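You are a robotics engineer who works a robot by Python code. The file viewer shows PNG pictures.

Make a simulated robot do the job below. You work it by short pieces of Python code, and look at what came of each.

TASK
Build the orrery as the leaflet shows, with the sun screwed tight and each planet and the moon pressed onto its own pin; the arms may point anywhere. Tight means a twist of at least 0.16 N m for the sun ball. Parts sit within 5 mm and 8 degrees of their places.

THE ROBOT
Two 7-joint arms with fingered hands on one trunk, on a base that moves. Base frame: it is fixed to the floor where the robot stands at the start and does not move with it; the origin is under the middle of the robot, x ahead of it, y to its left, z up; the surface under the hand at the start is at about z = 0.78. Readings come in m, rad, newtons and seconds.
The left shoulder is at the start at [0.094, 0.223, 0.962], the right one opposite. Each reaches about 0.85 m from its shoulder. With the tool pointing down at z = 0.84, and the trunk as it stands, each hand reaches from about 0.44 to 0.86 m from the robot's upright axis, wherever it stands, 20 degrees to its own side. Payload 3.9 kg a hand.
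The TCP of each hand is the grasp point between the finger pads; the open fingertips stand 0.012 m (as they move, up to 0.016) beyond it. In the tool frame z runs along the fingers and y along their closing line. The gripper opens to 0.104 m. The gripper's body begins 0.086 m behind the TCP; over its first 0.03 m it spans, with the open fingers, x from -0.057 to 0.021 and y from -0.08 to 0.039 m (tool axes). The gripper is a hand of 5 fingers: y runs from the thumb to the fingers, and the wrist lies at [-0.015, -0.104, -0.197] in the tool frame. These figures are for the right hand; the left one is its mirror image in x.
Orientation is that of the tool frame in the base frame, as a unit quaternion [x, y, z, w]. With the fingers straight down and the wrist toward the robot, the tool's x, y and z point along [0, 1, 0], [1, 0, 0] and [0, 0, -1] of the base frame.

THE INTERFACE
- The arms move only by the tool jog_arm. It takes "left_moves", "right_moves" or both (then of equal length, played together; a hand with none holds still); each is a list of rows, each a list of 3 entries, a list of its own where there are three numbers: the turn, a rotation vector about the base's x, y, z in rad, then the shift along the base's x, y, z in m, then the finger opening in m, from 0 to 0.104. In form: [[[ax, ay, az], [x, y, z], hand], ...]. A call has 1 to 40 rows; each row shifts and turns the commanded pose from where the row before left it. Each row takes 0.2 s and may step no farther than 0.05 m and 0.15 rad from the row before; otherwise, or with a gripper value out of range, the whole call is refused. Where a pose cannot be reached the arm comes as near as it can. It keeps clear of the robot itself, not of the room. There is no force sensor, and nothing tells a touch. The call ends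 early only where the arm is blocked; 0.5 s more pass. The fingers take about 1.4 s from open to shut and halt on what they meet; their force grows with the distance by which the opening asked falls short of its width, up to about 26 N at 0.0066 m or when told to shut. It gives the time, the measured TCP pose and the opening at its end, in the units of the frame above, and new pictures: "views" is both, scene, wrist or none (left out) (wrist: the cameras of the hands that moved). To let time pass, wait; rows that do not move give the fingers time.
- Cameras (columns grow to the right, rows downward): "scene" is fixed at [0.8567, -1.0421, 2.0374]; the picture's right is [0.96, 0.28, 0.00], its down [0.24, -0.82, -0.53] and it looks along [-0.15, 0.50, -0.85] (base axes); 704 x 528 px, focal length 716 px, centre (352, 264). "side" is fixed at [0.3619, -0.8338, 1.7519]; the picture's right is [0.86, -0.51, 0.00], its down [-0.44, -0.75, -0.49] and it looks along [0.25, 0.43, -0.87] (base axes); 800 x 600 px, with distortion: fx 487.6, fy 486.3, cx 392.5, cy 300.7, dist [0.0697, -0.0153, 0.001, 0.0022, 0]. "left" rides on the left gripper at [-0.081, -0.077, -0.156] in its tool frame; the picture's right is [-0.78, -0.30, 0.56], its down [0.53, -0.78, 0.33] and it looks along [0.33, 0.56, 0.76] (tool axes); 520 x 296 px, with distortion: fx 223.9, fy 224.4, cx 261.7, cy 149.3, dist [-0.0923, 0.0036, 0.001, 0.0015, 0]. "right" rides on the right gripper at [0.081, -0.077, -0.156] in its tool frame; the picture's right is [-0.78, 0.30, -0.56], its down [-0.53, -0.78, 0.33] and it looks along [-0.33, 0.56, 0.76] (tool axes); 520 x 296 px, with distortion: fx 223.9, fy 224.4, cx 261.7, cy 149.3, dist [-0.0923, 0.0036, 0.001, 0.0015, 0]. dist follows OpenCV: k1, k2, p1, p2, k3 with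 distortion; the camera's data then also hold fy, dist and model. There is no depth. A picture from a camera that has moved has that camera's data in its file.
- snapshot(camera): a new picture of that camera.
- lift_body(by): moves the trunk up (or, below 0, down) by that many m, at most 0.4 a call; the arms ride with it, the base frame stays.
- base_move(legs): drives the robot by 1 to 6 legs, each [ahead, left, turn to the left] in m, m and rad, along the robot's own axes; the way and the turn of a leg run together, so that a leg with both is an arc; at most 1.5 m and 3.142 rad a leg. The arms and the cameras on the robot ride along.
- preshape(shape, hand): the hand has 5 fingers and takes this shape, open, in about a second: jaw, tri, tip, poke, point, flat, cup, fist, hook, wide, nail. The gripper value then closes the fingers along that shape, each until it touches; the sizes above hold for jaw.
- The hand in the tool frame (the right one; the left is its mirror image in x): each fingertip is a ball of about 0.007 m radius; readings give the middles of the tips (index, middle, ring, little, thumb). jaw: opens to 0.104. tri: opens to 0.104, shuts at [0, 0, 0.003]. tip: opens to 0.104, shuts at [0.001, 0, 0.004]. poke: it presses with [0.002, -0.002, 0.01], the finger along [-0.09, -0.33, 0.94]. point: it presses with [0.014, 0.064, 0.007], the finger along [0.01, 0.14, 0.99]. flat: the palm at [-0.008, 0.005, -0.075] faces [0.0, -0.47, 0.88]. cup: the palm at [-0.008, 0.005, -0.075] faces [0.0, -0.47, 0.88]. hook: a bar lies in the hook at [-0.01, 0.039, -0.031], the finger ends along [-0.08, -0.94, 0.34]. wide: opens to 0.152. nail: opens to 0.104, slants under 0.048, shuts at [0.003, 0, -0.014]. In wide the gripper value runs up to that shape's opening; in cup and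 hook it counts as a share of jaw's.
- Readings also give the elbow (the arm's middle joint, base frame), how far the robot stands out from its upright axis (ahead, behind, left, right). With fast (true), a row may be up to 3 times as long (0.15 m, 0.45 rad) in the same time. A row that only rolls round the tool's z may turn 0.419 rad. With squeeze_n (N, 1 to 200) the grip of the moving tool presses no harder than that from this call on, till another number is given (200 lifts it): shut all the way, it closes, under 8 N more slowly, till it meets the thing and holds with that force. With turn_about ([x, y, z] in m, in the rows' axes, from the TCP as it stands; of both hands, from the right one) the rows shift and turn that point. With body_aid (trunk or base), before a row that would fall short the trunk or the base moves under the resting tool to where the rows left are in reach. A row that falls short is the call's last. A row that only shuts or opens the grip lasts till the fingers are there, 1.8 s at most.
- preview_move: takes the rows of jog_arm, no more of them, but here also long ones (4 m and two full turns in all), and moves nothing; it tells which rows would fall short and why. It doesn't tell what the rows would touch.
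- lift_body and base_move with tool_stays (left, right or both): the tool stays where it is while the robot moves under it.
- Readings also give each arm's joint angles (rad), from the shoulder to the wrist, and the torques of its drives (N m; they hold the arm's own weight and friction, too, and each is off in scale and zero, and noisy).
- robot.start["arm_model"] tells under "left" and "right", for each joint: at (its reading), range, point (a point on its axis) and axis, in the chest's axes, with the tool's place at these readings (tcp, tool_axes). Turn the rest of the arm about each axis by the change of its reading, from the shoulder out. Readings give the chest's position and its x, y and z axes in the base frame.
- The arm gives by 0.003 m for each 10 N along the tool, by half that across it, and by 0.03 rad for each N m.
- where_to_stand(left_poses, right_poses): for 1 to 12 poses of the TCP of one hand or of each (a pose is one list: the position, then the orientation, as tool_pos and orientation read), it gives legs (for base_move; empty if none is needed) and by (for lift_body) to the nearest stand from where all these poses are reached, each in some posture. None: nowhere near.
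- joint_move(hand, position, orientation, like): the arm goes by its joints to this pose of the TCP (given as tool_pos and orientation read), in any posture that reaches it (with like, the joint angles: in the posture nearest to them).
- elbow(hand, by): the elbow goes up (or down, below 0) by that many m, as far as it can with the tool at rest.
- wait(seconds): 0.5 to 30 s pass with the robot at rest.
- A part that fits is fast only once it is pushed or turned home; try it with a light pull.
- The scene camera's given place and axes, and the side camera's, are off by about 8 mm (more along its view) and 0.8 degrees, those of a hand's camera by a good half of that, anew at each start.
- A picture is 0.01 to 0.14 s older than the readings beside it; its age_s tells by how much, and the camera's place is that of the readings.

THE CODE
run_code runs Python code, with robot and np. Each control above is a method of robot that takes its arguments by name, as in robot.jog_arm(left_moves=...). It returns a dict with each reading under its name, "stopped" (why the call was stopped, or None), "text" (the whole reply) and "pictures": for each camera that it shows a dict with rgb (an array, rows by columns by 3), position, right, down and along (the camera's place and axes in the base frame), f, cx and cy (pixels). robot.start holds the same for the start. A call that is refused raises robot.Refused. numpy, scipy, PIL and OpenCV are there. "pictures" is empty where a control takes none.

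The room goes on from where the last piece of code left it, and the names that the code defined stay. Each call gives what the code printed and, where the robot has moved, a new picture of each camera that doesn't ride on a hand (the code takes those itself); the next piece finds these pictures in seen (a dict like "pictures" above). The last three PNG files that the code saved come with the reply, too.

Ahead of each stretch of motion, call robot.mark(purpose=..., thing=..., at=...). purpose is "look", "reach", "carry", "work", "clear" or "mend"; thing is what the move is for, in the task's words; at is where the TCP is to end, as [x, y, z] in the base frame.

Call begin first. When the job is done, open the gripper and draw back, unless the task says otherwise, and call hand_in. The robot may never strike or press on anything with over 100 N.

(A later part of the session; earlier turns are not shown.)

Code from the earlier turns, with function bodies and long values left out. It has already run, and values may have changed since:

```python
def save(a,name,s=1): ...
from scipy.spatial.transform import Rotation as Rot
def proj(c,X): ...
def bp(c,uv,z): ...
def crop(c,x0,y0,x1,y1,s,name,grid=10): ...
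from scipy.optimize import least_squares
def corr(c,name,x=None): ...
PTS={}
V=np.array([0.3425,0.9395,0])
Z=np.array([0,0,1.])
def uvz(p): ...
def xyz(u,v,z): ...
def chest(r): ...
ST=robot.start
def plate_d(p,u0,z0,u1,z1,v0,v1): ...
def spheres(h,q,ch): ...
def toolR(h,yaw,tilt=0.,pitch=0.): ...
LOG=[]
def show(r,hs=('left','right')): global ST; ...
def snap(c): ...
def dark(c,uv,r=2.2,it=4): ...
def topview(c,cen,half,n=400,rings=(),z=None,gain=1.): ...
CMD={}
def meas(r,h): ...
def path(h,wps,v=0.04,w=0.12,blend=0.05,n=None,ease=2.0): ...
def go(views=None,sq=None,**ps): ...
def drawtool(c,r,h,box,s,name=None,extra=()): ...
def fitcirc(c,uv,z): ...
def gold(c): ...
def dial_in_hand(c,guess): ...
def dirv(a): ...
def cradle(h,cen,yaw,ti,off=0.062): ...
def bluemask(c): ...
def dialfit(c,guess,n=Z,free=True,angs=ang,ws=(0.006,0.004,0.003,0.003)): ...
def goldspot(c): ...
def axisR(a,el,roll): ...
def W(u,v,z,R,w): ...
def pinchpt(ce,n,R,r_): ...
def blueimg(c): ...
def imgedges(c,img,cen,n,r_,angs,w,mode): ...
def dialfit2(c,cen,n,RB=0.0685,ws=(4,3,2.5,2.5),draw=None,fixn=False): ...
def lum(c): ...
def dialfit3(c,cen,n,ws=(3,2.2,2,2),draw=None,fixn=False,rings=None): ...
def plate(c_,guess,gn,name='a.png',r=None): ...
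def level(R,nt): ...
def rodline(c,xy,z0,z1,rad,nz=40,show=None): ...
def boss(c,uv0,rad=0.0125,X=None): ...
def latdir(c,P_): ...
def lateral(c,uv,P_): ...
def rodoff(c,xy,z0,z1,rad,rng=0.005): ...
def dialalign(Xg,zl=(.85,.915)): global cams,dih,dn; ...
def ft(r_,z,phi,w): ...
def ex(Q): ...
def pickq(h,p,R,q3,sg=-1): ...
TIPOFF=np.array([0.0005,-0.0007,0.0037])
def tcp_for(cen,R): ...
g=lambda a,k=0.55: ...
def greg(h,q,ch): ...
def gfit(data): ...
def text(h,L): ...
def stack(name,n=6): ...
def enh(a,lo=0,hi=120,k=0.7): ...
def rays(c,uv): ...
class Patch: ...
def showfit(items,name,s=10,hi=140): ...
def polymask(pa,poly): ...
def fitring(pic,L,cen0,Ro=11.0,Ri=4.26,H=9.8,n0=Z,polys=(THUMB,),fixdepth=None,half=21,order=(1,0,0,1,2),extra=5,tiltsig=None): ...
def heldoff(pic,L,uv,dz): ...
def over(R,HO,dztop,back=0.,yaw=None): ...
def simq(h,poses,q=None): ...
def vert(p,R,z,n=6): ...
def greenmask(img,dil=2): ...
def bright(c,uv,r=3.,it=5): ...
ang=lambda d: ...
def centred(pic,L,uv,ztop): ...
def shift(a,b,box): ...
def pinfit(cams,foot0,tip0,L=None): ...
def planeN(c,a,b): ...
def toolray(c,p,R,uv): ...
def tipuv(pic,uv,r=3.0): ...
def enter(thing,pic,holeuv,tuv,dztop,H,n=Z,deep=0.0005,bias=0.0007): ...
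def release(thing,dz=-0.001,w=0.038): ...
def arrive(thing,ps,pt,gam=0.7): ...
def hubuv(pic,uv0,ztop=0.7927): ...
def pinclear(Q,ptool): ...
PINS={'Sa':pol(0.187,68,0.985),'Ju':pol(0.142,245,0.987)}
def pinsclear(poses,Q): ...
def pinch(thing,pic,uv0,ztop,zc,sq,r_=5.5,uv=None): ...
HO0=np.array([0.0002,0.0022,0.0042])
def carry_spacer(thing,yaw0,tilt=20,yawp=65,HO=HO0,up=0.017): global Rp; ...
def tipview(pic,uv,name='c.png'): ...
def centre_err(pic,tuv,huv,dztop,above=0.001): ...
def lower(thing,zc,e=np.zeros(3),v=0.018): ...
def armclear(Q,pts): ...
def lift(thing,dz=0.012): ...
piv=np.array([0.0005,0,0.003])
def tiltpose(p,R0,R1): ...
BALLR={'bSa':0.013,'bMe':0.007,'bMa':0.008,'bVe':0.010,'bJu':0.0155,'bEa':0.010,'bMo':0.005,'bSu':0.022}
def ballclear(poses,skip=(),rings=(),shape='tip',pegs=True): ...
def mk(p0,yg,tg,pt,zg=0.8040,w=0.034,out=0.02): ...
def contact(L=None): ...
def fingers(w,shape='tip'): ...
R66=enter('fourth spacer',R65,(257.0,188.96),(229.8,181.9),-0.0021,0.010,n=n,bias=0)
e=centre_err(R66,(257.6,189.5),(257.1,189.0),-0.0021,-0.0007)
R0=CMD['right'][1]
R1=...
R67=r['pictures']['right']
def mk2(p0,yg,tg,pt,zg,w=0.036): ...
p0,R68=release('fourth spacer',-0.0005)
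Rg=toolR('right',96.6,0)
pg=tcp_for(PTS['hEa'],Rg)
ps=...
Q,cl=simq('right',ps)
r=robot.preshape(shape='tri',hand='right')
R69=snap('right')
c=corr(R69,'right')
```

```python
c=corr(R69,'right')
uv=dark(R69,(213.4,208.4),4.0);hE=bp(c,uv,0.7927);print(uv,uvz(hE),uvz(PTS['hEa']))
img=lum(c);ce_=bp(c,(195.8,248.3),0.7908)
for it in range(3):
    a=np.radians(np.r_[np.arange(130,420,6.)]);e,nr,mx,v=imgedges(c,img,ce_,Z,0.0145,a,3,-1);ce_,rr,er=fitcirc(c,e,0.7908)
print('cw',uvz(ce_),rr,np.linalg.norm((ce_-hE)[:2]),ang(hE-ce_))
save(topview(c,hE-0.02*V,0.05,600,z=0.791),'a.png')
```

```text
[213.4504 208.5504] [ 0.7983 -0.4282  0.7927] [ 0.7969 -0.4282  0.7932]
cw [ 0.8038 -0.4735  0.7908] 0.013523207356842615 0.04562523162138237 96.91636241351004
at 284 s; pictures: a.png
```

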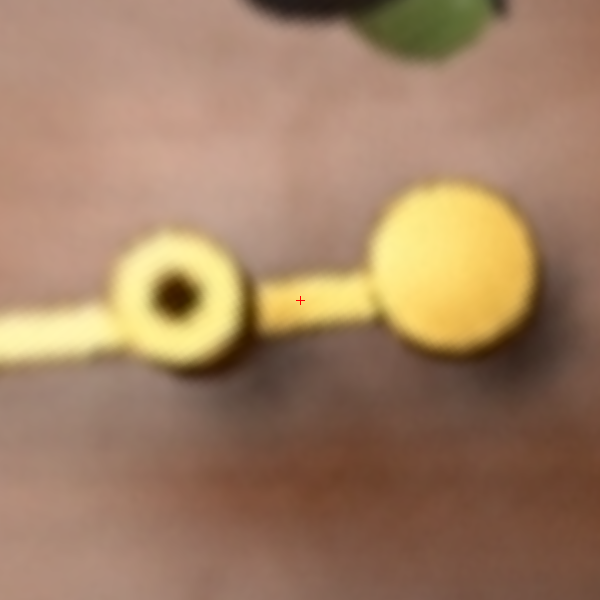

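```python
import inspect
print(HO0,piv,PTS,PINS,BALLR)
save(R69['rgb'],'a.png',2)
save(seen['scene']['rgb'],'b.png',2) if 'scene' in seen else None
print(ST['text'])
```

```text
[0.0002 0.0022 0.0042] [0.0005 0.     0.003 ] {'bEa': array([ 0.4992, -0.6997,  0.806 ]), 'bJu': array([ 0.5147, -0.6576,  0.8139]), 'bMa': array([ 0.5456, -0.5728,  0.8032]), 'bMe': array([ 0.5609, -0.5309,  0.8032]), 'bMo': array([ 0.4839, -0.7421,  0.8013]), 'bSa': array([ 0.5791, -0.4828,  0.8115]), 'bSu': array([ 0.4661, -0.7921,  0.8368]), 'bVe': array([ 0.5308, -0.6155,  0.8062]), 'dial': array([ 0.4394, -0.0111,  0.7981]), 'fJu': array([ 0.6796, -0.3215,  0.782 ]), 'fMa': array([0.6779, 0.1719, 0.7822]), 'fSa': array([ 0.7538, -0.2861,  0.7823]), 'hEa': array([ 0.602 , -0.6753,  0.7932]), 'hJu': array([ 0.5579, -0.2486,  0.7932]), 'hMa': array([0.6392, 0.0663, 0.7932]), 'hMe': array([ 0.5942, -0.4072,  0.7932]), 'hSa': array([ 0.6908, -0.4605,  0.7932]), 'hVe': array([ 0.2416, -0.4221,  0.7933]), 'pbot': array([ 0.7674, -0.0738,  0.811 ]), 'ptop': array([ 0.7684, -0.0734,  0.9762]), 's1': array([ 0.5152, -0.4874,  0.7991]), 's2': array([ 0.5093, -0.5286,  0.7991]), 's3': array([ 0.4768, -0.5949,  0.7992]), 's4': array([ 0.4675, -0.667 ,  0.7992]), 's5': array([ 0.445 , -0.7091,  0.7991]), 's6': array([ 0.4109, -0.7483,  0.7991]), 'tEa': array([ 0.6225, -0.5894,  0.8632]), 'tJu': array([ 0.6796, -0.3216,  0.915 ]), 'tMa': array([0.6779, 0.1719, 0.8883]), 'tMe': array([ 0.6345, -0.4157,  0.8133]), 'tMo': array([ 0.5989, -0.5843,  0.8632]), 'tSa': array([ 0.7536, -0.286 ,  0.9397]), 'tVe': array([ 0.2626, -0.364 ,  0.8417]), 'dialc': array([ 0.7673, -0.0737,  0.8133])} {'Sa': array([0.8908, 0.0694, 0.985 ]), 'Ju': array([ 0.665 , -0.1693,  0.987 ]), 'post': array([ 0.7684, -0.0734,  0.9762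]), 'Ma': array([0.813 , 0.0342, 0.988 ])} {'bSa': 0.013, 'bMe': 0.007, 'bMa': 0.008, 'bVe': 0.01, 'bJu': 0.0155, 'bEa': 0.01, 'bMo': 0.005, 'bSu': 0.022}
clock: 284.1
left_tool_pos: [0.3208, 0.1518, 0.8117]
left_orientation: [-0.49, 0.703, -0.422, 0.296]
left_width: 0.0296
left_shape: wide
left_fingertips: [[-0.0057, 0.0215, 0.004], [0.0112, 0.0219, 0.0036], [0.0282, 0.0219, 0.0001], [0.0435, 0.0239, -0.0111], [-0.0001, -0.023, 0.0035]]
left_joint angles: [0.571, 1.468, -2.047, 2.278, -0.496, -0.667, -1.63]
left_joint torques: [1.89, 13.0, 0.86, 5.55, -0.32, 0.06, 0.07]
left_elbow: [0.161, 0.3805, 1.2225]
right_tool_pos: [0.6035, -0.6738, 0.8893]
right_orientation: [0.12, 0.993, 0.003, -0.001]
right_width: 0.0969
right_shape: tri
right_fingertips: [[0.0077, 0.0586, 0.0032], [-0.0093, 0.0527, 0.0045], [-0.0255, -0.0076, -0.056], [-0.0349, -0.0093, -0.0621], [0.0, -0.0593, 0.0026]]
right_joint angles: [0.445, 1.393, -0.845, 1.101, 2.299, -1.236, -1.829]
right_joint torques: [5.92, 11.46, 9.02, 0.2, 0.97, -0.07, -0.09]
right_elbow: [0.3305, -0.6981, 1.2094]
trunk travel left (down, up): [-0.384, 0.007]
robot x, y, heading: [0.2055, -0.1668, 0.137]
stands out: [0.394, 0.308, 0.616, 0.725]
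chest position: [0.1735, -0.1699, 1.2697]
chest axes: [[0.9908, 0.1351, 0.0004], [-0.1351, 0.9908, 0.0007], [-0.0003, -0.0008, 1.0]]
at 284 s; pictures: a.png, b.png
```

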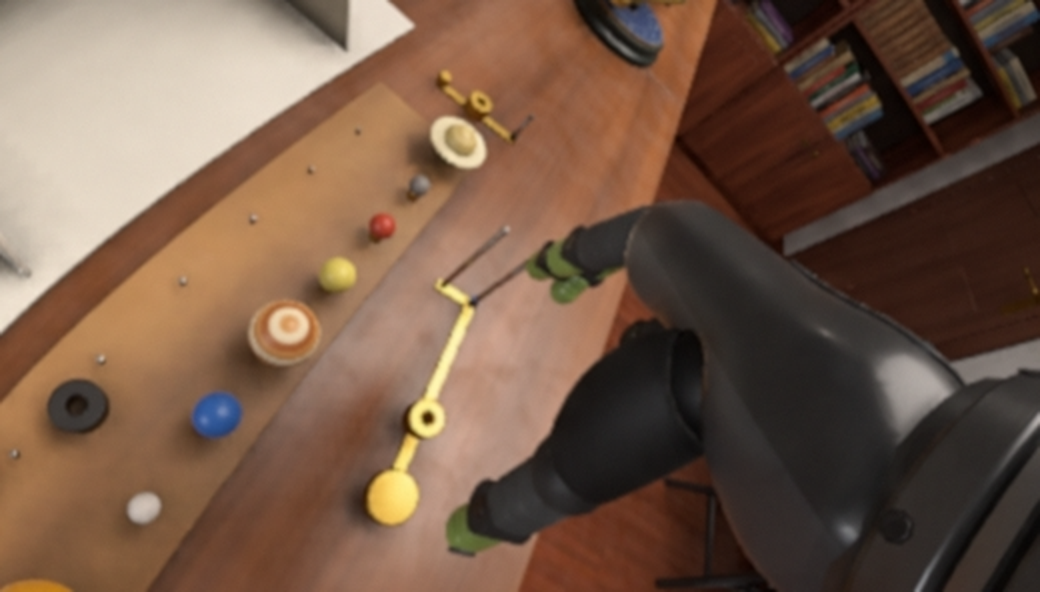

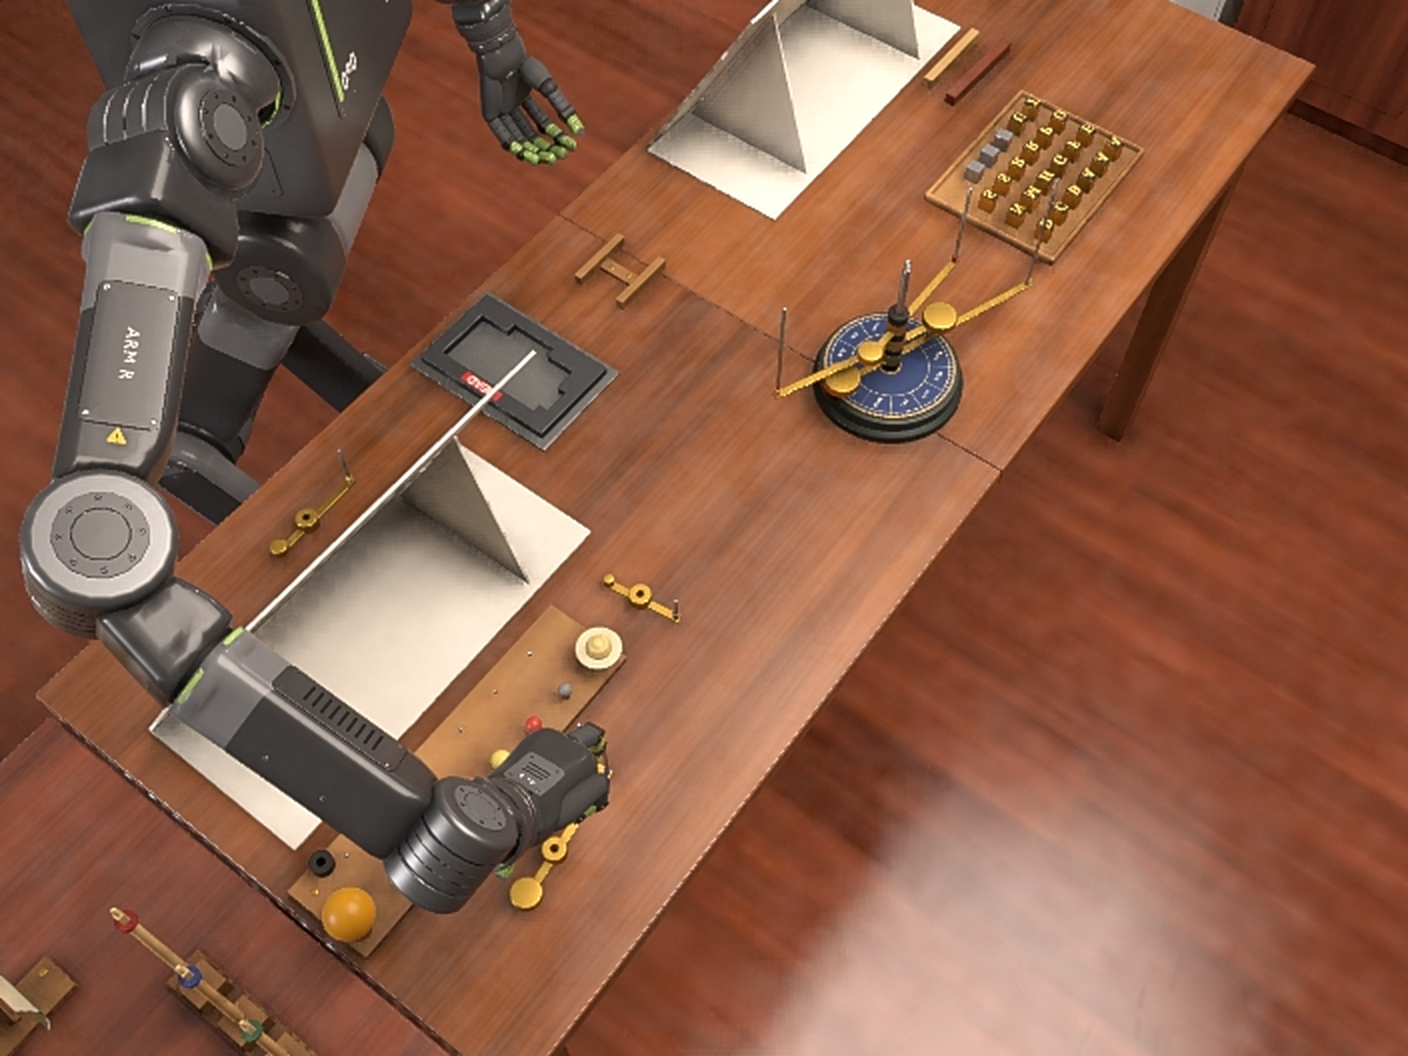

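```python
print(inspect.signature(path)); print(hE, uvz(hE) if len(hE)==3 else None, CMD['right'])
p0=CMD['right'][0].copy()
pg=np.r_[p0[:2],0.7985]
ps=path('right',[(p0+[0,0,-0.03],Rg,0.05),(pg+[0,0,0.03],Rg,0.031),(pg+[0,0,0.006],Rg,0.031)],v=0.018,w=0.1,blend=0.01)+[(pg,Rg,0.031)]
Q,cl=simq('right',ps);print(len(ps),cl.round(3),Q[-1].round(2));print([(round(p[0][2],4),round(p[2],3)) for p in ps])
print(ballclear(ps,shape='tri'))
print(uvz(p0), uvz(TIPOFF) , TIPOFF)
```

```text
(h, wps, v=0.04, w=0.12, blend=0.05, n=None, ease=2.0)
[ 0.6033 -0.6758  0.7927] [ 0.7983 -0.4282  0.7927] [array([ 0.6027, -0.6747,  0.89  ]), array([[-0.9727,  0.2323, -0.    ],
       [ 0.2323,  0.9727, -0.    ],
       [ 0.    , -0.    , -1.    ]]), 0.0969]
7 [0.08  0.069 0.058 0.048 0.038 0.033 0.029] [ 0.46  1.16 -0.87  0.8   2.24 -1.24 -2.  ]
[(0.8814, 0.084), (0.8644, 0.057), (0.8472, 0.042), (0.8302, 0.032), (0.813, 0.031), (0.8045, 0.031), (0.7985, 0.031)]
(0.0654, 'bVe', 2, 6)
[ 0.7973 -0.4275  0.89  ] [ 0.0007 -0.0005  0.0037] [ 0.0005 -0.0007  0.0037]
at 284 s; pictures: none, as the robot has not moved
```

```python
pg=tcp_for(hE,Rg);pg[2]=0.7990
ps=path('right',[(p0+[0,0,-0.03],Rg,0.045),(pg+[0,0,0.035],Rg,0.031),(pg+[0,0,0.006],Rg,0.031)],v=0.016,w=0.1,blend=0.01)+[(pg,Rg,0.031)]
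R70=arrive('Earth arm',ps,hE)
print(ST['right_fingertips'])
```

```text
8 cl 0.029 minq6 1.24 [ 0.46  1.16 -0.87  0.79  2.23 -1.25 -2.  ]
right meas-cmd uvz [ 0.1249  0.5665 -0.7   ] mm [ 0.0073  0.0038 -0.0041]
clock 286.5 stopped None
right uvz [ 0.7988 -0.4269  0.7983] w 0.0297 q [ 0.49  1.17 -0.94  0.8   2.28 -1.23 -2.01] el [ 0.5674 -0.5041  1.1488] clr 0.034
["right joints allow a turn about the tool's z of: [1.047, -1.222]"]
[6.58, 10.82, 7.34, 0.23, 0.84, -0.13, -0.12] [-0.91 -0.69 -0.22  0.29 -0.14  0.12 -0.2 ]
[[0.0084, 0.0225, 0.0038], [-0.009, 0.0214, 0.0031], [-0.0249, -0.0075, -0.0554], [-0.0357, -0.008, -0.0618], [-0.0009, -0.0225, 0.0034]]
at 287 s; pictures: scene, side, a.png, b.png
```

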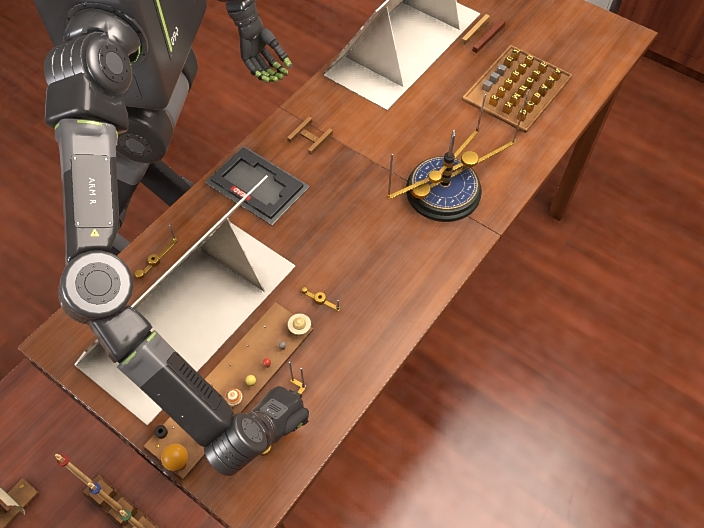

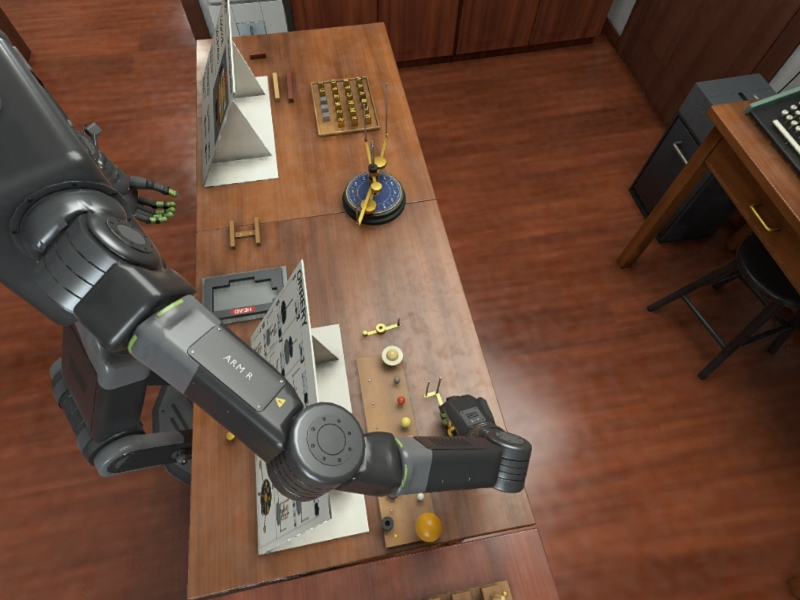

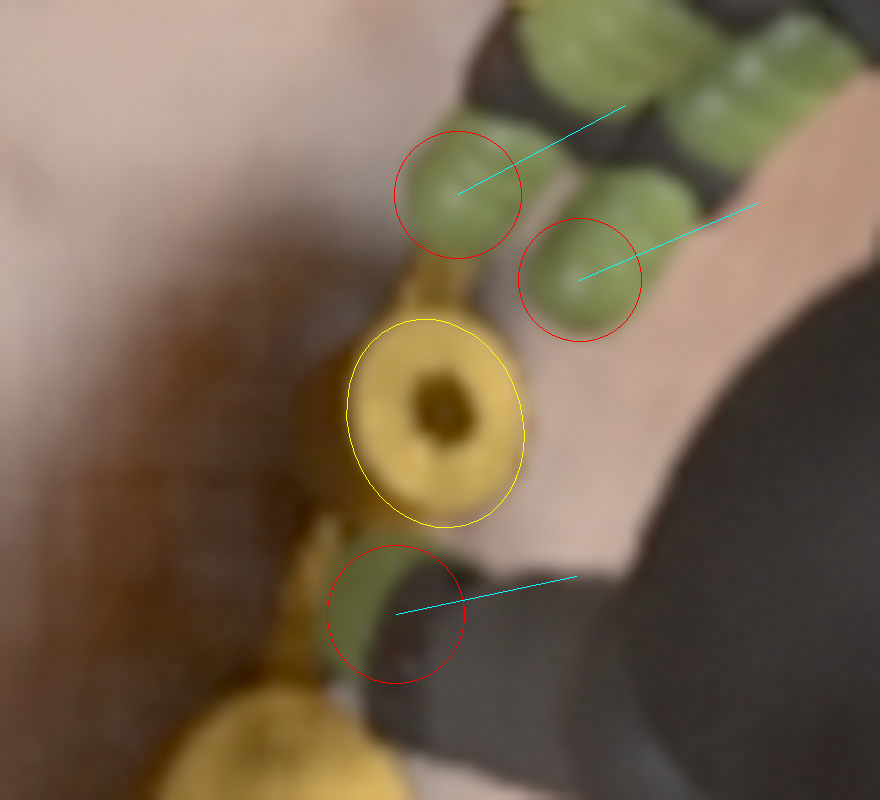

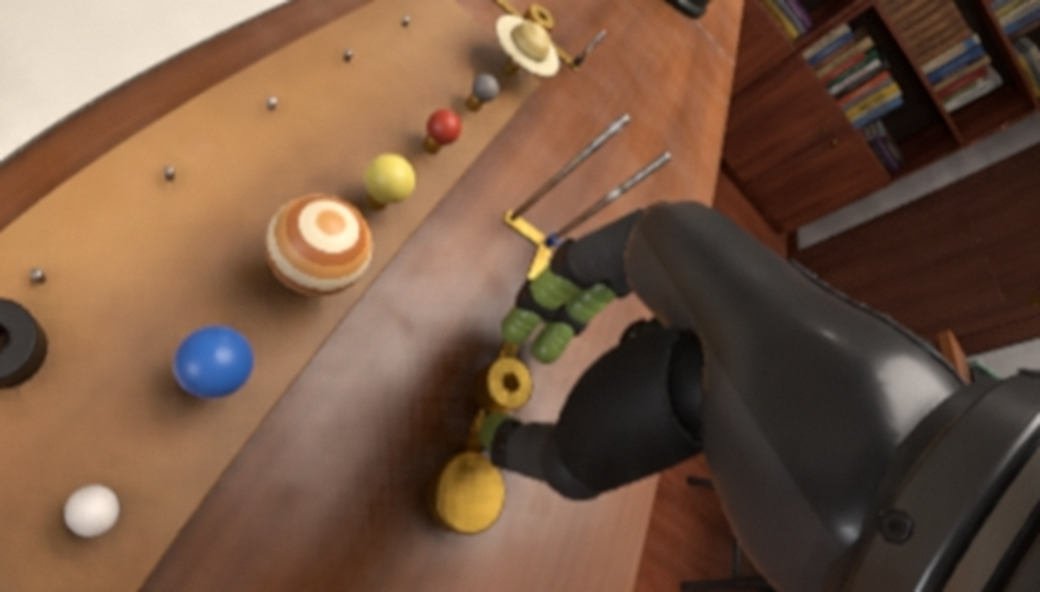

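```python
uv=dark(R70,(255,190.5),5.5);print(uv,heldoff(R70,ST,uv,0.7927-meas(ST,'right')[0][2])*1000, uvz(centred(R70,ST,uv,0.7927))*1000)
R71=pinch('Earth arm',R70,np.array(uv),0.7927,0.7955,10,uv=uv)
```

```text
[254.8851 190.8353] [0.5496 0.0932 5.6025] [-0.4231 -1.551   0.    ]
[254.8851 190.8353]
[-0.4231 -1.551   0.    ]
right meas-cmd uvz [ 2.3017 -0.6491 -1.7   ] mm [ 0.0034  0.0029 -0.0041]
clock 288.2 stopped None
right uvz [ 0.8006 -0.4297  0.7938] w 0.0147 q [ 0.49  1.16 -0.94  0.78  2.28 -1.24 -2.02] el [ 0.5712 -0.5005  1.1485] clr 0.032
["right joints allow a turn about the tool's z of: [1.047, -0.698]"]
[[0.0093, 0.0144, 0.0044], [-0.009, 0.0112, 0.0034], [-0.0253, -0.0074, -0.057], [-0.0355, -0.0081, -0.0623], [0.0002, -0.0161, 0.0029]] [-1.2  -1.46 -0.74  0.07 -0.05 -0.01 -0.2 ]
at 288 s; pictures: scene, side, a.png
```

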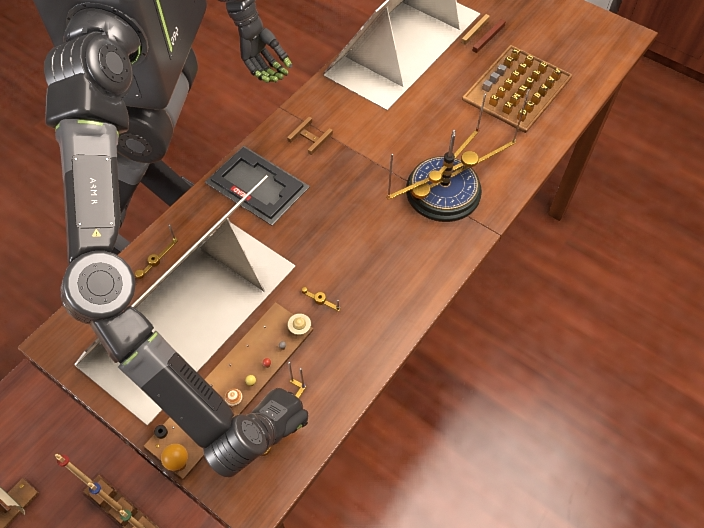

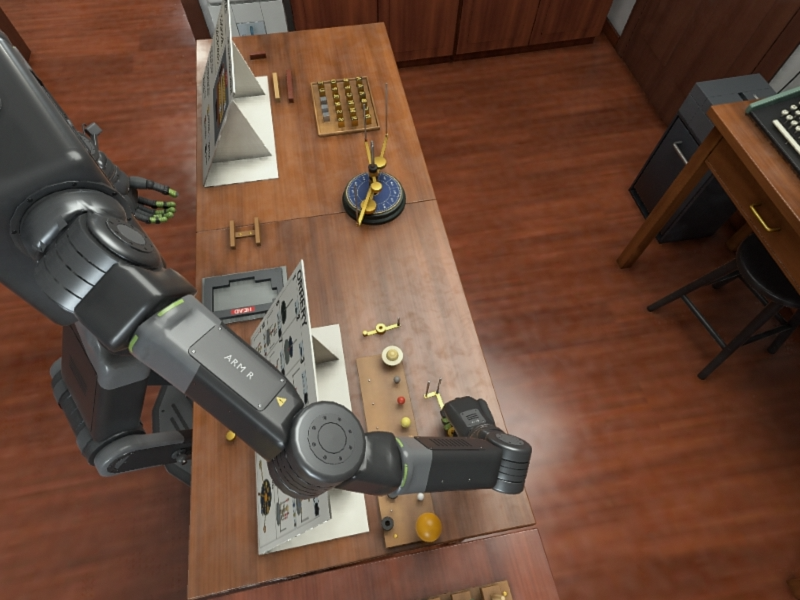

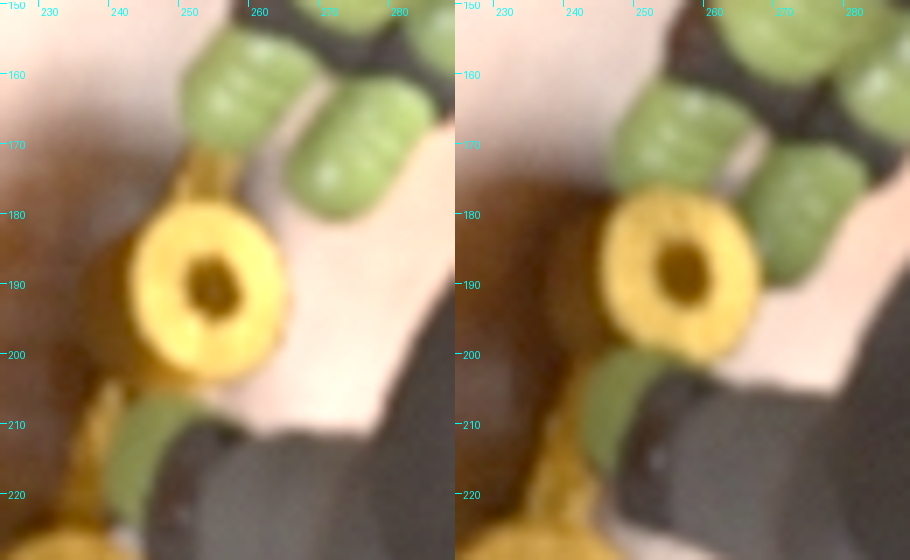

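```python
L71=dict(ST)
R72=lift('Earth arm',0.014)
save(np.hstack([np.array(crop(enh(x['rgb'].astype(float),0,200),215,40,350,280,4,None)) for x in (R71,R72)]),'a.png')
for nm,b in dict(hub=(246,178,268,200),cw=(218,225,250,265),pin=(305,50,345,90)).items(): print(nm,shift(R71,R72,b))
```

```text
right meas-cmd uvz [ 2.8742 -0.7597 -1.4   ] mm [ 0.0034  0.0029 -0.0041]
clock 289.3 stopped None
right uvz [ 0.8012 -0.4298  0.8081] w 0.0149 q [ 0.48  1.2  -0.93  0.83  2.28 -1.23 -1.99] el [ 0.5666 -0.5064  1.153 ] clr 0.038
["right joints allow a turn about the tool's z of: [1.047, -1.222]"]
[[0.0093, 0.0144, 0.0044], [-0.009, 0.0112, 0.0034], [-0.025, -0.0055, -0.0654], [-0.0362, -0.0067, -0.0701], [0.0002, -0.0161, 0.0029]] [ 0.12 -0.89 -0.04  0.15  0.04 -0.02 -0.16]
hub [-0.3076 -0.2397]
cw [ 0.4333 -0.0529]
pin [-6.2067 -2.7711]
at 289 s; pictures: scene, side, a.png
```

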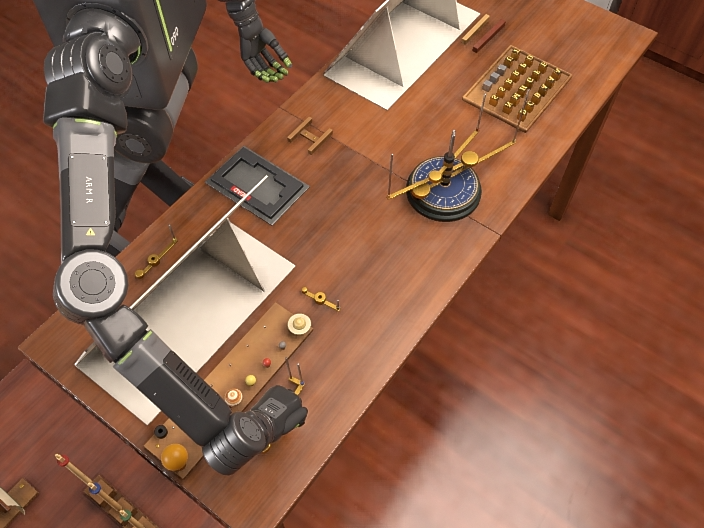

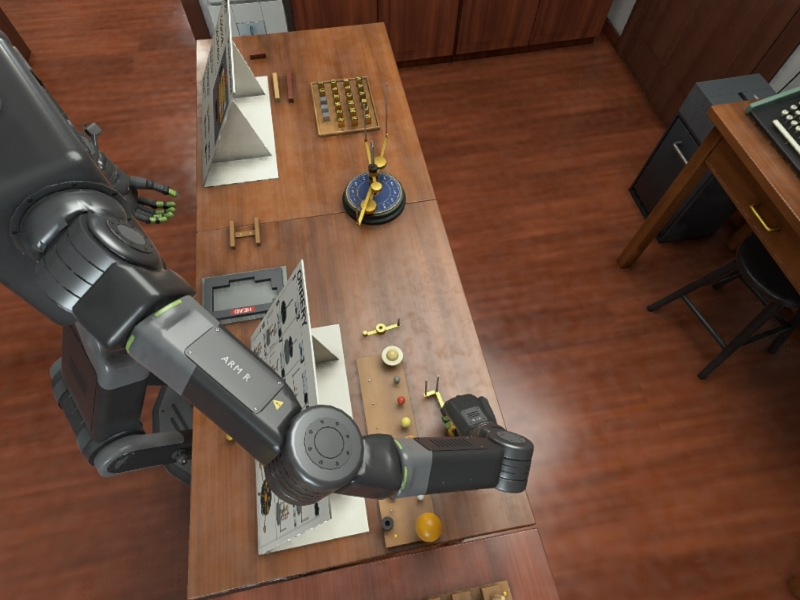

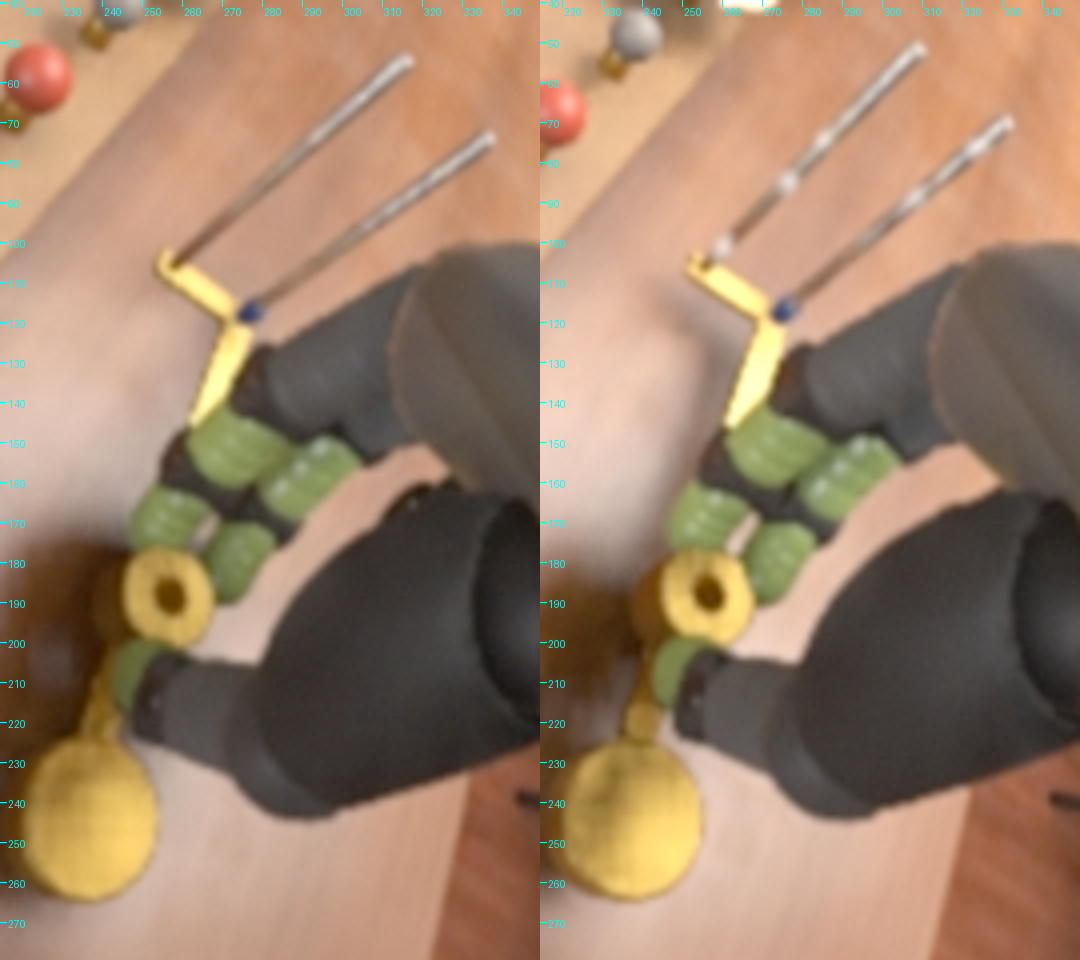

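```python
R73=snap('right')
for nm,b in dict(hub=(246,178,268,200),cw=(218,225,250,265),pin=(300,45,340,85)).items(): print(nm,shift(R72,R73,b))
save(np.hstack([np.array(crop(x['rgb'],245,40,345,130,6,None)) for x in (R71,R73)]),'a.png')
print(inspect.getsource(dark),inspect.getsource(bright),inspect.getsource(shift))
```

```text
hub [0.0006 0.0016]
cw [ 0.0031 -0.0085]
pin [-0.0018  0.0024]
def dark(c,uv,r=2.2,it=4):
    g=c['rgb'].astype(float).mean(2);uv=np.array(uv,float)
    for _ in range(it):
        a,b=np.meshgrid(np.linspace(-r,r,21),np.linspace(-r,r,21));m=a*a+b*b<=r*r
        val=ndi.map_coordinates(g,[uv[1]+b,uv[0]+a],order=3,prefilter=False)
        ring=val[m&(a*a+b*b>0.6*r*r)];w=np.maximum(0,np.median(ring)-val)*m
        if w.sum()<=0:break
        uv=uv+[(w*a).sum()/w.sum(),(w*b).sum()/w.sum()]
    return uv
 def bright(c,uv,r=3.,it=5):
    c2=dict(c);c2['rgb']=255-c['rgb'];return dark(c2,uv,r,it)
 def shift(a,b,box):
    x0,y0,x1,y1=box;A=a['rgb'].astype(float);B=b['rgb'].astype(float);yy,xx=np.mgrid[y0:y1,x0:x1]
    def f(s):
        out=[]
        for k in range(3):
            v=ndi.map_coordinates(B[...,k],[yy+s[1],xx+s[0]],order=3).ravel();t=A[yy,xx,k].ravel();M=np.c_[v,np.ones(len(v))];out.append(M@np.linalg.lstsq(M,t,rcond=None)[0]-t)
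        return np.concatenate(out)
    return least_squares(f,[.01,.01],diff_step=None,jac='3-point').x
at 289 s; pictures: a.png
```

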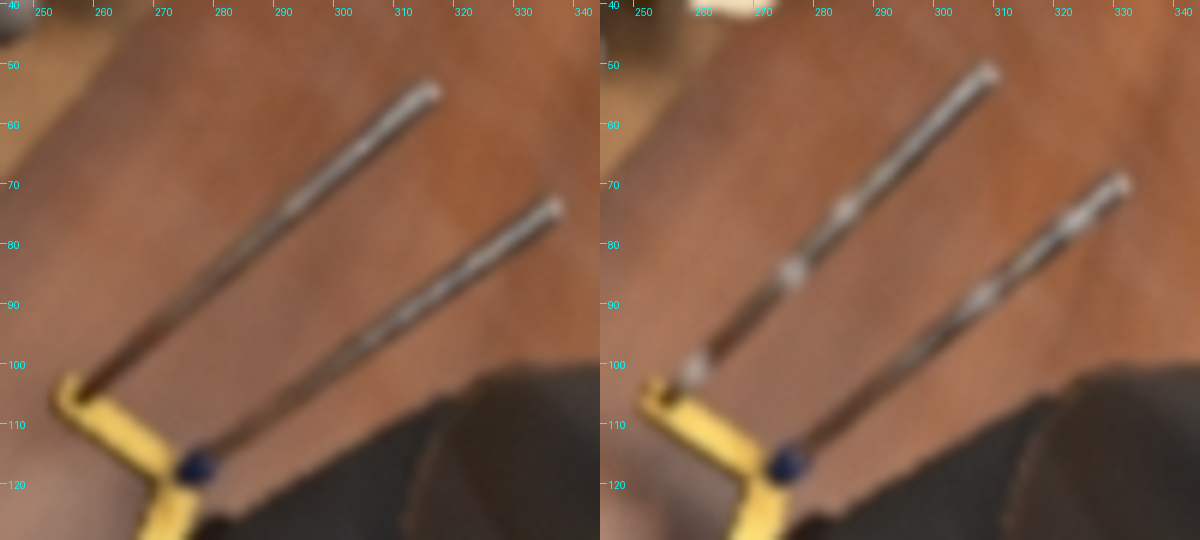

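```python
def armpose(pic0,L0,pic1,L1,feats,hubuv0):
    """feats: (uv0,z,uv1). returns R (world rot at time 1 relative to upright copy), hub top centre in tool frame, axis in tool frame"""
    c0=corr(pic0,'right');c1=corr(pic1,'right');p0,R0=meas(L0,'right');p1,R1=meas(L1,'right')
    X=np.array([bp(c0,f[0],f[1]) for f in feats]);h=bp(c0,hubuv0,0.7927);Xt=(X-h)@R0;ht=(h-p0)@R0
    def f(x):
        Y=p1+(ht+x[3:]+Rot.from_rotvec(x[:3]).apply(Xt))@R1.T
        return np.r_[(proj(c1,Y)-np.array([f_[2] for f_ in feats])).ravel(),x[3:]*200]
    s=least_squares(f,np.zeros(6));x=s.x
    n=Rot.from_rotvec(x[:3]).apply(Z@R0)
    print('rot deg (tool)',np.degrees(x[:3]).round(2),'shift',x[3:]*1000,'res',s.fun.round(2));print('model uvz rel hub',[uvz(a-h) for a in X])
    return ht+x[3:],n,Rot.from_rotvec(x[:3]).apply(Xt)
def track(a,b,uv,h=5):
    u,v=int(round(uv[0])),int(round(uv[1]));return np.array(uv)+shift(a,b,(u-h,v-h,u+h+1,v+h+1))
h0=dark(R71,(257,188.5),5.5);h1=dark(R73,(257,188.5),5.5);print(h0,h1)
e0=dark(R71,(277,117.3),3.5);e1=dark(R73,(275.6,117),3.5)
feats=[(h0,0.7927,h1),((336.4,74),0.8632,(331,70)),((315.8,54.6),0.8632,(309,51.6)),(e0,0.7848,e1),((257,105.7),0.7823,(255,106)),((238,244),0.7908,(238.43,243.95))]
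HOe,ne,Xe=armpose(R71,L71,R73,ST,feats,h0);print(HOe*1000,ne)
```

```text
[256.9947 188.5446] [256.5834 187.7204]
rot deg (tool) [ 0.83 -2.97 -0.76] shift [1.2434 0.2614 0.7174] res [-0.15  0.21  0.1  -0.09  0.08 -0.02  0.16 -0.12 -0.26  0.28  0.09 -0.19  0.25  0.05  0.14]
model uvz rel hub [array([0., 0., 0.]), array([-0.0092,  0.0929,  0.0705]), array([-0.0338,  0.0898,  0.0705]), array([-0.0109,  0.0882, -0.0079]), array([-0.0358,  0.0842, -0.0104]), array([ 0.0061, -0.0455, -0.0019])]
[3.2054 2.4893 1.8306] [ 0.0544  0.0178 -0.9984]
at 289 s; pictures: none, as the robot has not moved
```

```python
L70=LOG[-3];print(L70['clock'],L71['clock'])
tr=lambda uv,h=5:track(R71,R70,uv,h)
save(np.hstack([np.array(crop(x['rgb'],245,40,345,130,6,None)) for x in (R70,R71)]),'a.png')
h00=dark(R70,(255,190.8),5.5);e00=dark(R70,(275.5,120.3),3.5)
f0=[h00,tr((336.4,74)),tr((315.8,54.6)),e00,tr((257,105.7)),tr((238,244),12)];print(np.array(f0))
for pic_,L_,k in((R71,L71,0),(R73,ST,2)):
    fe=[(a,f[1],f[k]) for a,f in zip(f0,feats)]
    HOe,ne,Xe=armpose(R70,L70,pic_,L_,fe,h00);print(HOe*1000,ne)
```

```text
286.5 288.2
[[254.8851 190.8353]
 [333.1778  77.2964]
 [312.9557  58.3395]
 [274.7171 120.2892]
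 [255.0014 108.1721]
 [236.4528 245.6554]]
rot deg (tool) [-0.86 -0.18 -0.01] shift [ 0.8322  2.5435 -3.1289] res [-0.19  0.24 -0.09 -0.03  0.    0.08  0.04  0.08  0.09 -0.19  0.1  -0.09  0.17  0.51 -0.63]
model uvz rel hub [array([0., 0., 0.]), array([-0.0095,  0.0938,  0.0705]), array([-0.0339,  0.0909,  0.0705]), array([-0.0112,  0.088 , -0.0079]), array([-0.0363,  0.0844, -0.0104]), array([ 0.0064, -0.0454, -0.0019])]
[1.3818 2.6367 2.4737] [ 0.006  -0.0073 -1.    ]
rot deg (tool) [-0.03 -3.15 -0.76] shift [ 2.0864  2.7996 -2.4302] res [-0.33  0.45 -0.   -0.11  0.09  0.06  0.2  -0.04 -0.17  0.09  0.19 -0.28  0.42  0.56 -0.49]
model uvz rel hub [array([0., 0., 0.]), array([-0.0095,  0.0938,  0.0705]), array([-0.0339,  0.0909,  0.0705]), array([-0.0112,  0.088 , -0.0079]), array([-0.0363,  0.0844, -0.0104]), array([ 0.0064, -0.0454, -0.0019])]
[2.6359 2.8928 3.1723] [ 0.0579  0.0069 -0.9983]
at 289 s; pictures: a.png
```

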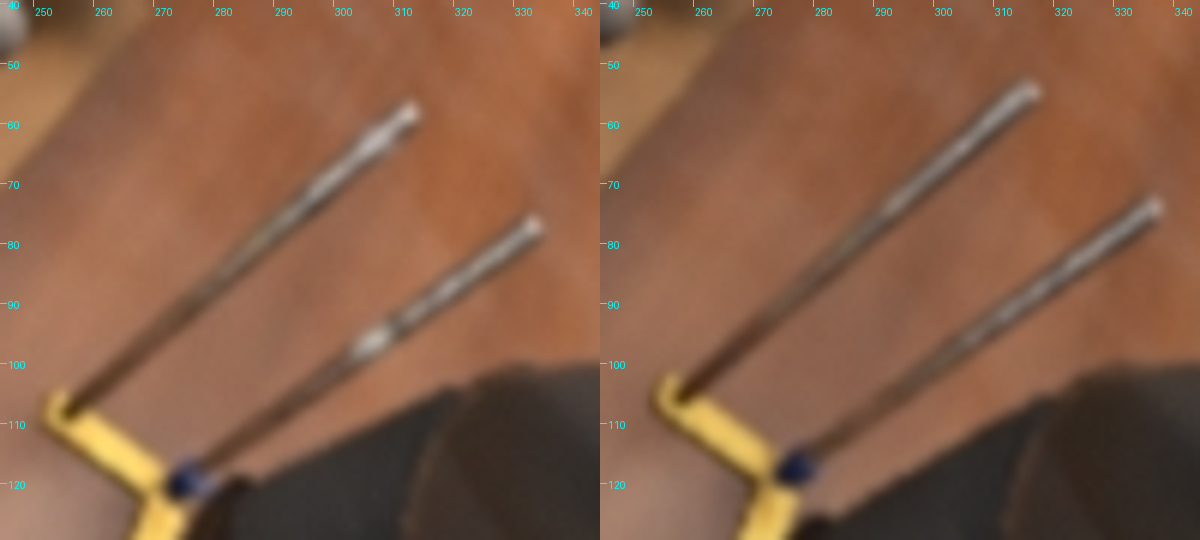

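```python
HOe=np.array([0.002,0.0024,0.0035])
def carry_plan(yaw0,yawp,tilt,HO,up=0.022,via=None):
    Rp=toolR('right',yawp,tilt);pa_=over(Rp,HO,up,0.018);p0=CMD['right'][0]
    ps=[(p0+[0,0,0.006],CMD['right'][1],0)]
    ps+=path('right',[(p0+[0,0,0.035],None,None),(p0+xyz(-0.002,0.02,0.11),None,None),(xyz(0.76,-0.16,1.025),toolR('right',yawp+(yaw0-yawp)*.5,tilt),None),(pa_+xyz(0.02,-0.07,0.025),toolR('right',yawp+4,tilt),None),(pa_,Rp,None)],v=0.038,w=0.11,blend=0.06)
    return ps,Rp
for yp in (20,27,35,45):
    ps,Rp=carry_plan(96.6,yp,3.3,HOe)
    dn=vert(ps[-1][0]+0.018*Rp[:,0],Rp,0.916)
    Q,cl=simq('right',ps+dn);print(yp,len(ps),cl.min().round(3),'minq6',np.abs(Q[:,5]).min().round(2),Q[len(ps)-1].round(2),Q[-1].round(2),pinsclear(ps,Q).min().round(3),np.abs(np.diff(Q[:len(ps)],axis=0)).max(0).round(2))
    print(armclear(Q[len(ps):],[PINS[k] for k in('Ju','Ma','Sa')]).min(0).round(3))
```

```text
20 22 0.012 minq6 0.83 [ 1.1   0.19 -1.11  1.43  0.47 -1.52  1.16] [ 1.    0.13 -1.19  1.28  0.37 -1.35  1.21] 0.028 [0.06 0.13 0.04 0.15 0.19 0.11 0.29]
[0.062 0.093 0.156]
27 22 0.016 minq6 0.86 [ 1.11  0.22 -1.11  1.44  0.53 -1.45  1.05] [ 1.    0.16 -1.19  1.3   0.42 -1.27  1.09] 0.028 [0.06 0.13 0.03 0.15 0.17 0.1  0.27]
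[0.06  0.09  0.153]
35 22 0.02 minq6 0.89 [ 1.11  0.25 -1.11  1.43  0.61 -1.36  0.9 ] [ 1.    0.19 -1.18  1.3   0.5  -1.19  0.94] 0.028 [0.06 0.12 0.03 0.15 0.15 0.09 0.25]
[0.059 0.087 0.149]
45 22 0.026 minq6 0.94 [ 1.13  0.28 -1.11  1.4   0.72 -1.25  0.71] [ 1.01  0.22 -1.18  1.29  0.61 -1.1   0.74] 0.028 [0.06 0.12 0.03 0.14 0.14 0.08 0.22]
[0.058 0.082 0.144]
at 289 s; pictures: none, as the robot has not moved
```

```python
def carry_plan(yaw0,yawp,tilt,HO,up=0.022,zm=1.06,f=0.6):
    Rp=toolR('right',yawp,tilt);pa_=over(Rp,HO,up,0.018);p0=CMD['right'][0]
    ps=[(p0+[0,0,0.006],CMD['right'][1],0)]
    ps+=path('right',[(p0+[0,0,0.035],None,None),(p0+xyz(-0.002,0.02,0.12),None,None),(xyz(0.77,-0.16,zm),toolR('right',yawp+(yaw0-yawp)*f,tilt),None),(pa_+xyz(0.02,-0.07,0.035),toolR('right',yawp+6,tilt),None),(pa_,Rp,None)],v=0.038,w=0.11,blend=0.06)
    return ps,Rp
for zm,f in ((1.025,.5),(1.05,.6),(1.06,.7)):
    ps,Rp=carry_plan(96.6,28,3.3,HOe,zm=zm,f=f);Q,cl=simq('right',ps);print(len(ps),cl.round(3))
```

```text
22 [0.04  0.049 0.068 0.092 0.107 0.118 0.124 0.125 0.127 0.126 0.115 0.1   0.086 0.076 0.072 0.069 0.066 0.066 0.065 0.062 0.057 0.054]
22 [0.04  0.049 0.068 0.092 0.109 0.12  0.127 0.131 0.132 0.128 0.116 0.103 0.093 0.084 0.08  0.076 0.072 0.07  0.068 0.065 0.059 0.057]
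22 [0.04  0.049 0.068 0.093 0.109 0.121 0.128 0.131 0.131 0.123 0.113 0.102 0.095 0.088 0.085 0.08  0.077 0.074 0.071 0.068 0.062 0.059]
at 289 s; pictures: none, as the robot has not moved
```

```python
ps,Rp=carry_plan(96.6,33,3.3,HOe,zm=1.025,f=.5)
dn=vert(ps[-1][0]+0.018*Rp[:,0],Rp,0.916);Q,cl=simq('right',ps+dn);print(cl.round(3))
C,r_=spheres('right',Q[-1],chest(ST));d=plate_d(C,0.415,0.785,0.567,1.047,-0.57,-0.148)-r_;print(d.argmin(),uvz(C[d.argmin()]),r_[d.argmin()])
robot.mark(purpose='carry',thing='Earth arm',at=ps[-1][0].tolist())
r=go(right=ps,views='wrist');R74=r['pictures']['right'];c=corr(R74,'right')
print(proj(c,[PTS['ptop']]),ST['right_fingertips'])
crop(enh(R74['rgb'].astype(float),0,230),200,160,290,250,10,'a.png');save(R74['rgb'],'b.png',2)
for nm,b in dict(hub=(246,178,268,200),cw=(222,230,248,260),pin=(303,46,315,58)).items(): print(nm,shift(R73,R74,b))
```

```text
[0.04  0.049 0.068 0.092 0.107 0.118 0.124 0.126 0.128 0.125 0.114 0.099 0.087 0.078 0.073 0.071 0.068 0.068 0.067 0.065 0.059 0.056 0.056 0.05
 0.043 0.036 0.028 0.021]
4 [ 0.6267 -0.1873  1.1017] 0.06
right meas-cmd uvz [ 1.5956  2.0211 -2.0791] mm [ 0.0029 -0.0041 -0.0024]
clock 295.0 stopped None
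right uvz [0.7577 0.178  0.9995] w 0.0135 q [ 1.11  0.25 -1.12  1.44  0.58 -1.37  0.95] el [ 0.6513 -0.1993  1.133 ] clr 0.056
["right joints allow a turn about the tool's z of: [1.571, -1.745]"]
[[227.1615 185.4704]] [[0.0093, 0.0149, 0.0043], [-0.0102, 0.0101, 0.0029], [-0.0254, -0.0034, -0.066], [-0.0375, -0.0048, -0.0713], [0.0, -0.0161, 0.0016]]
hub [-0.4577 -0.535 ]
cw [ 4.0937 -8.202 ]
pin [1.105  1.9325]
at 295 s; pictures: scene, side, a.png, b.png
```

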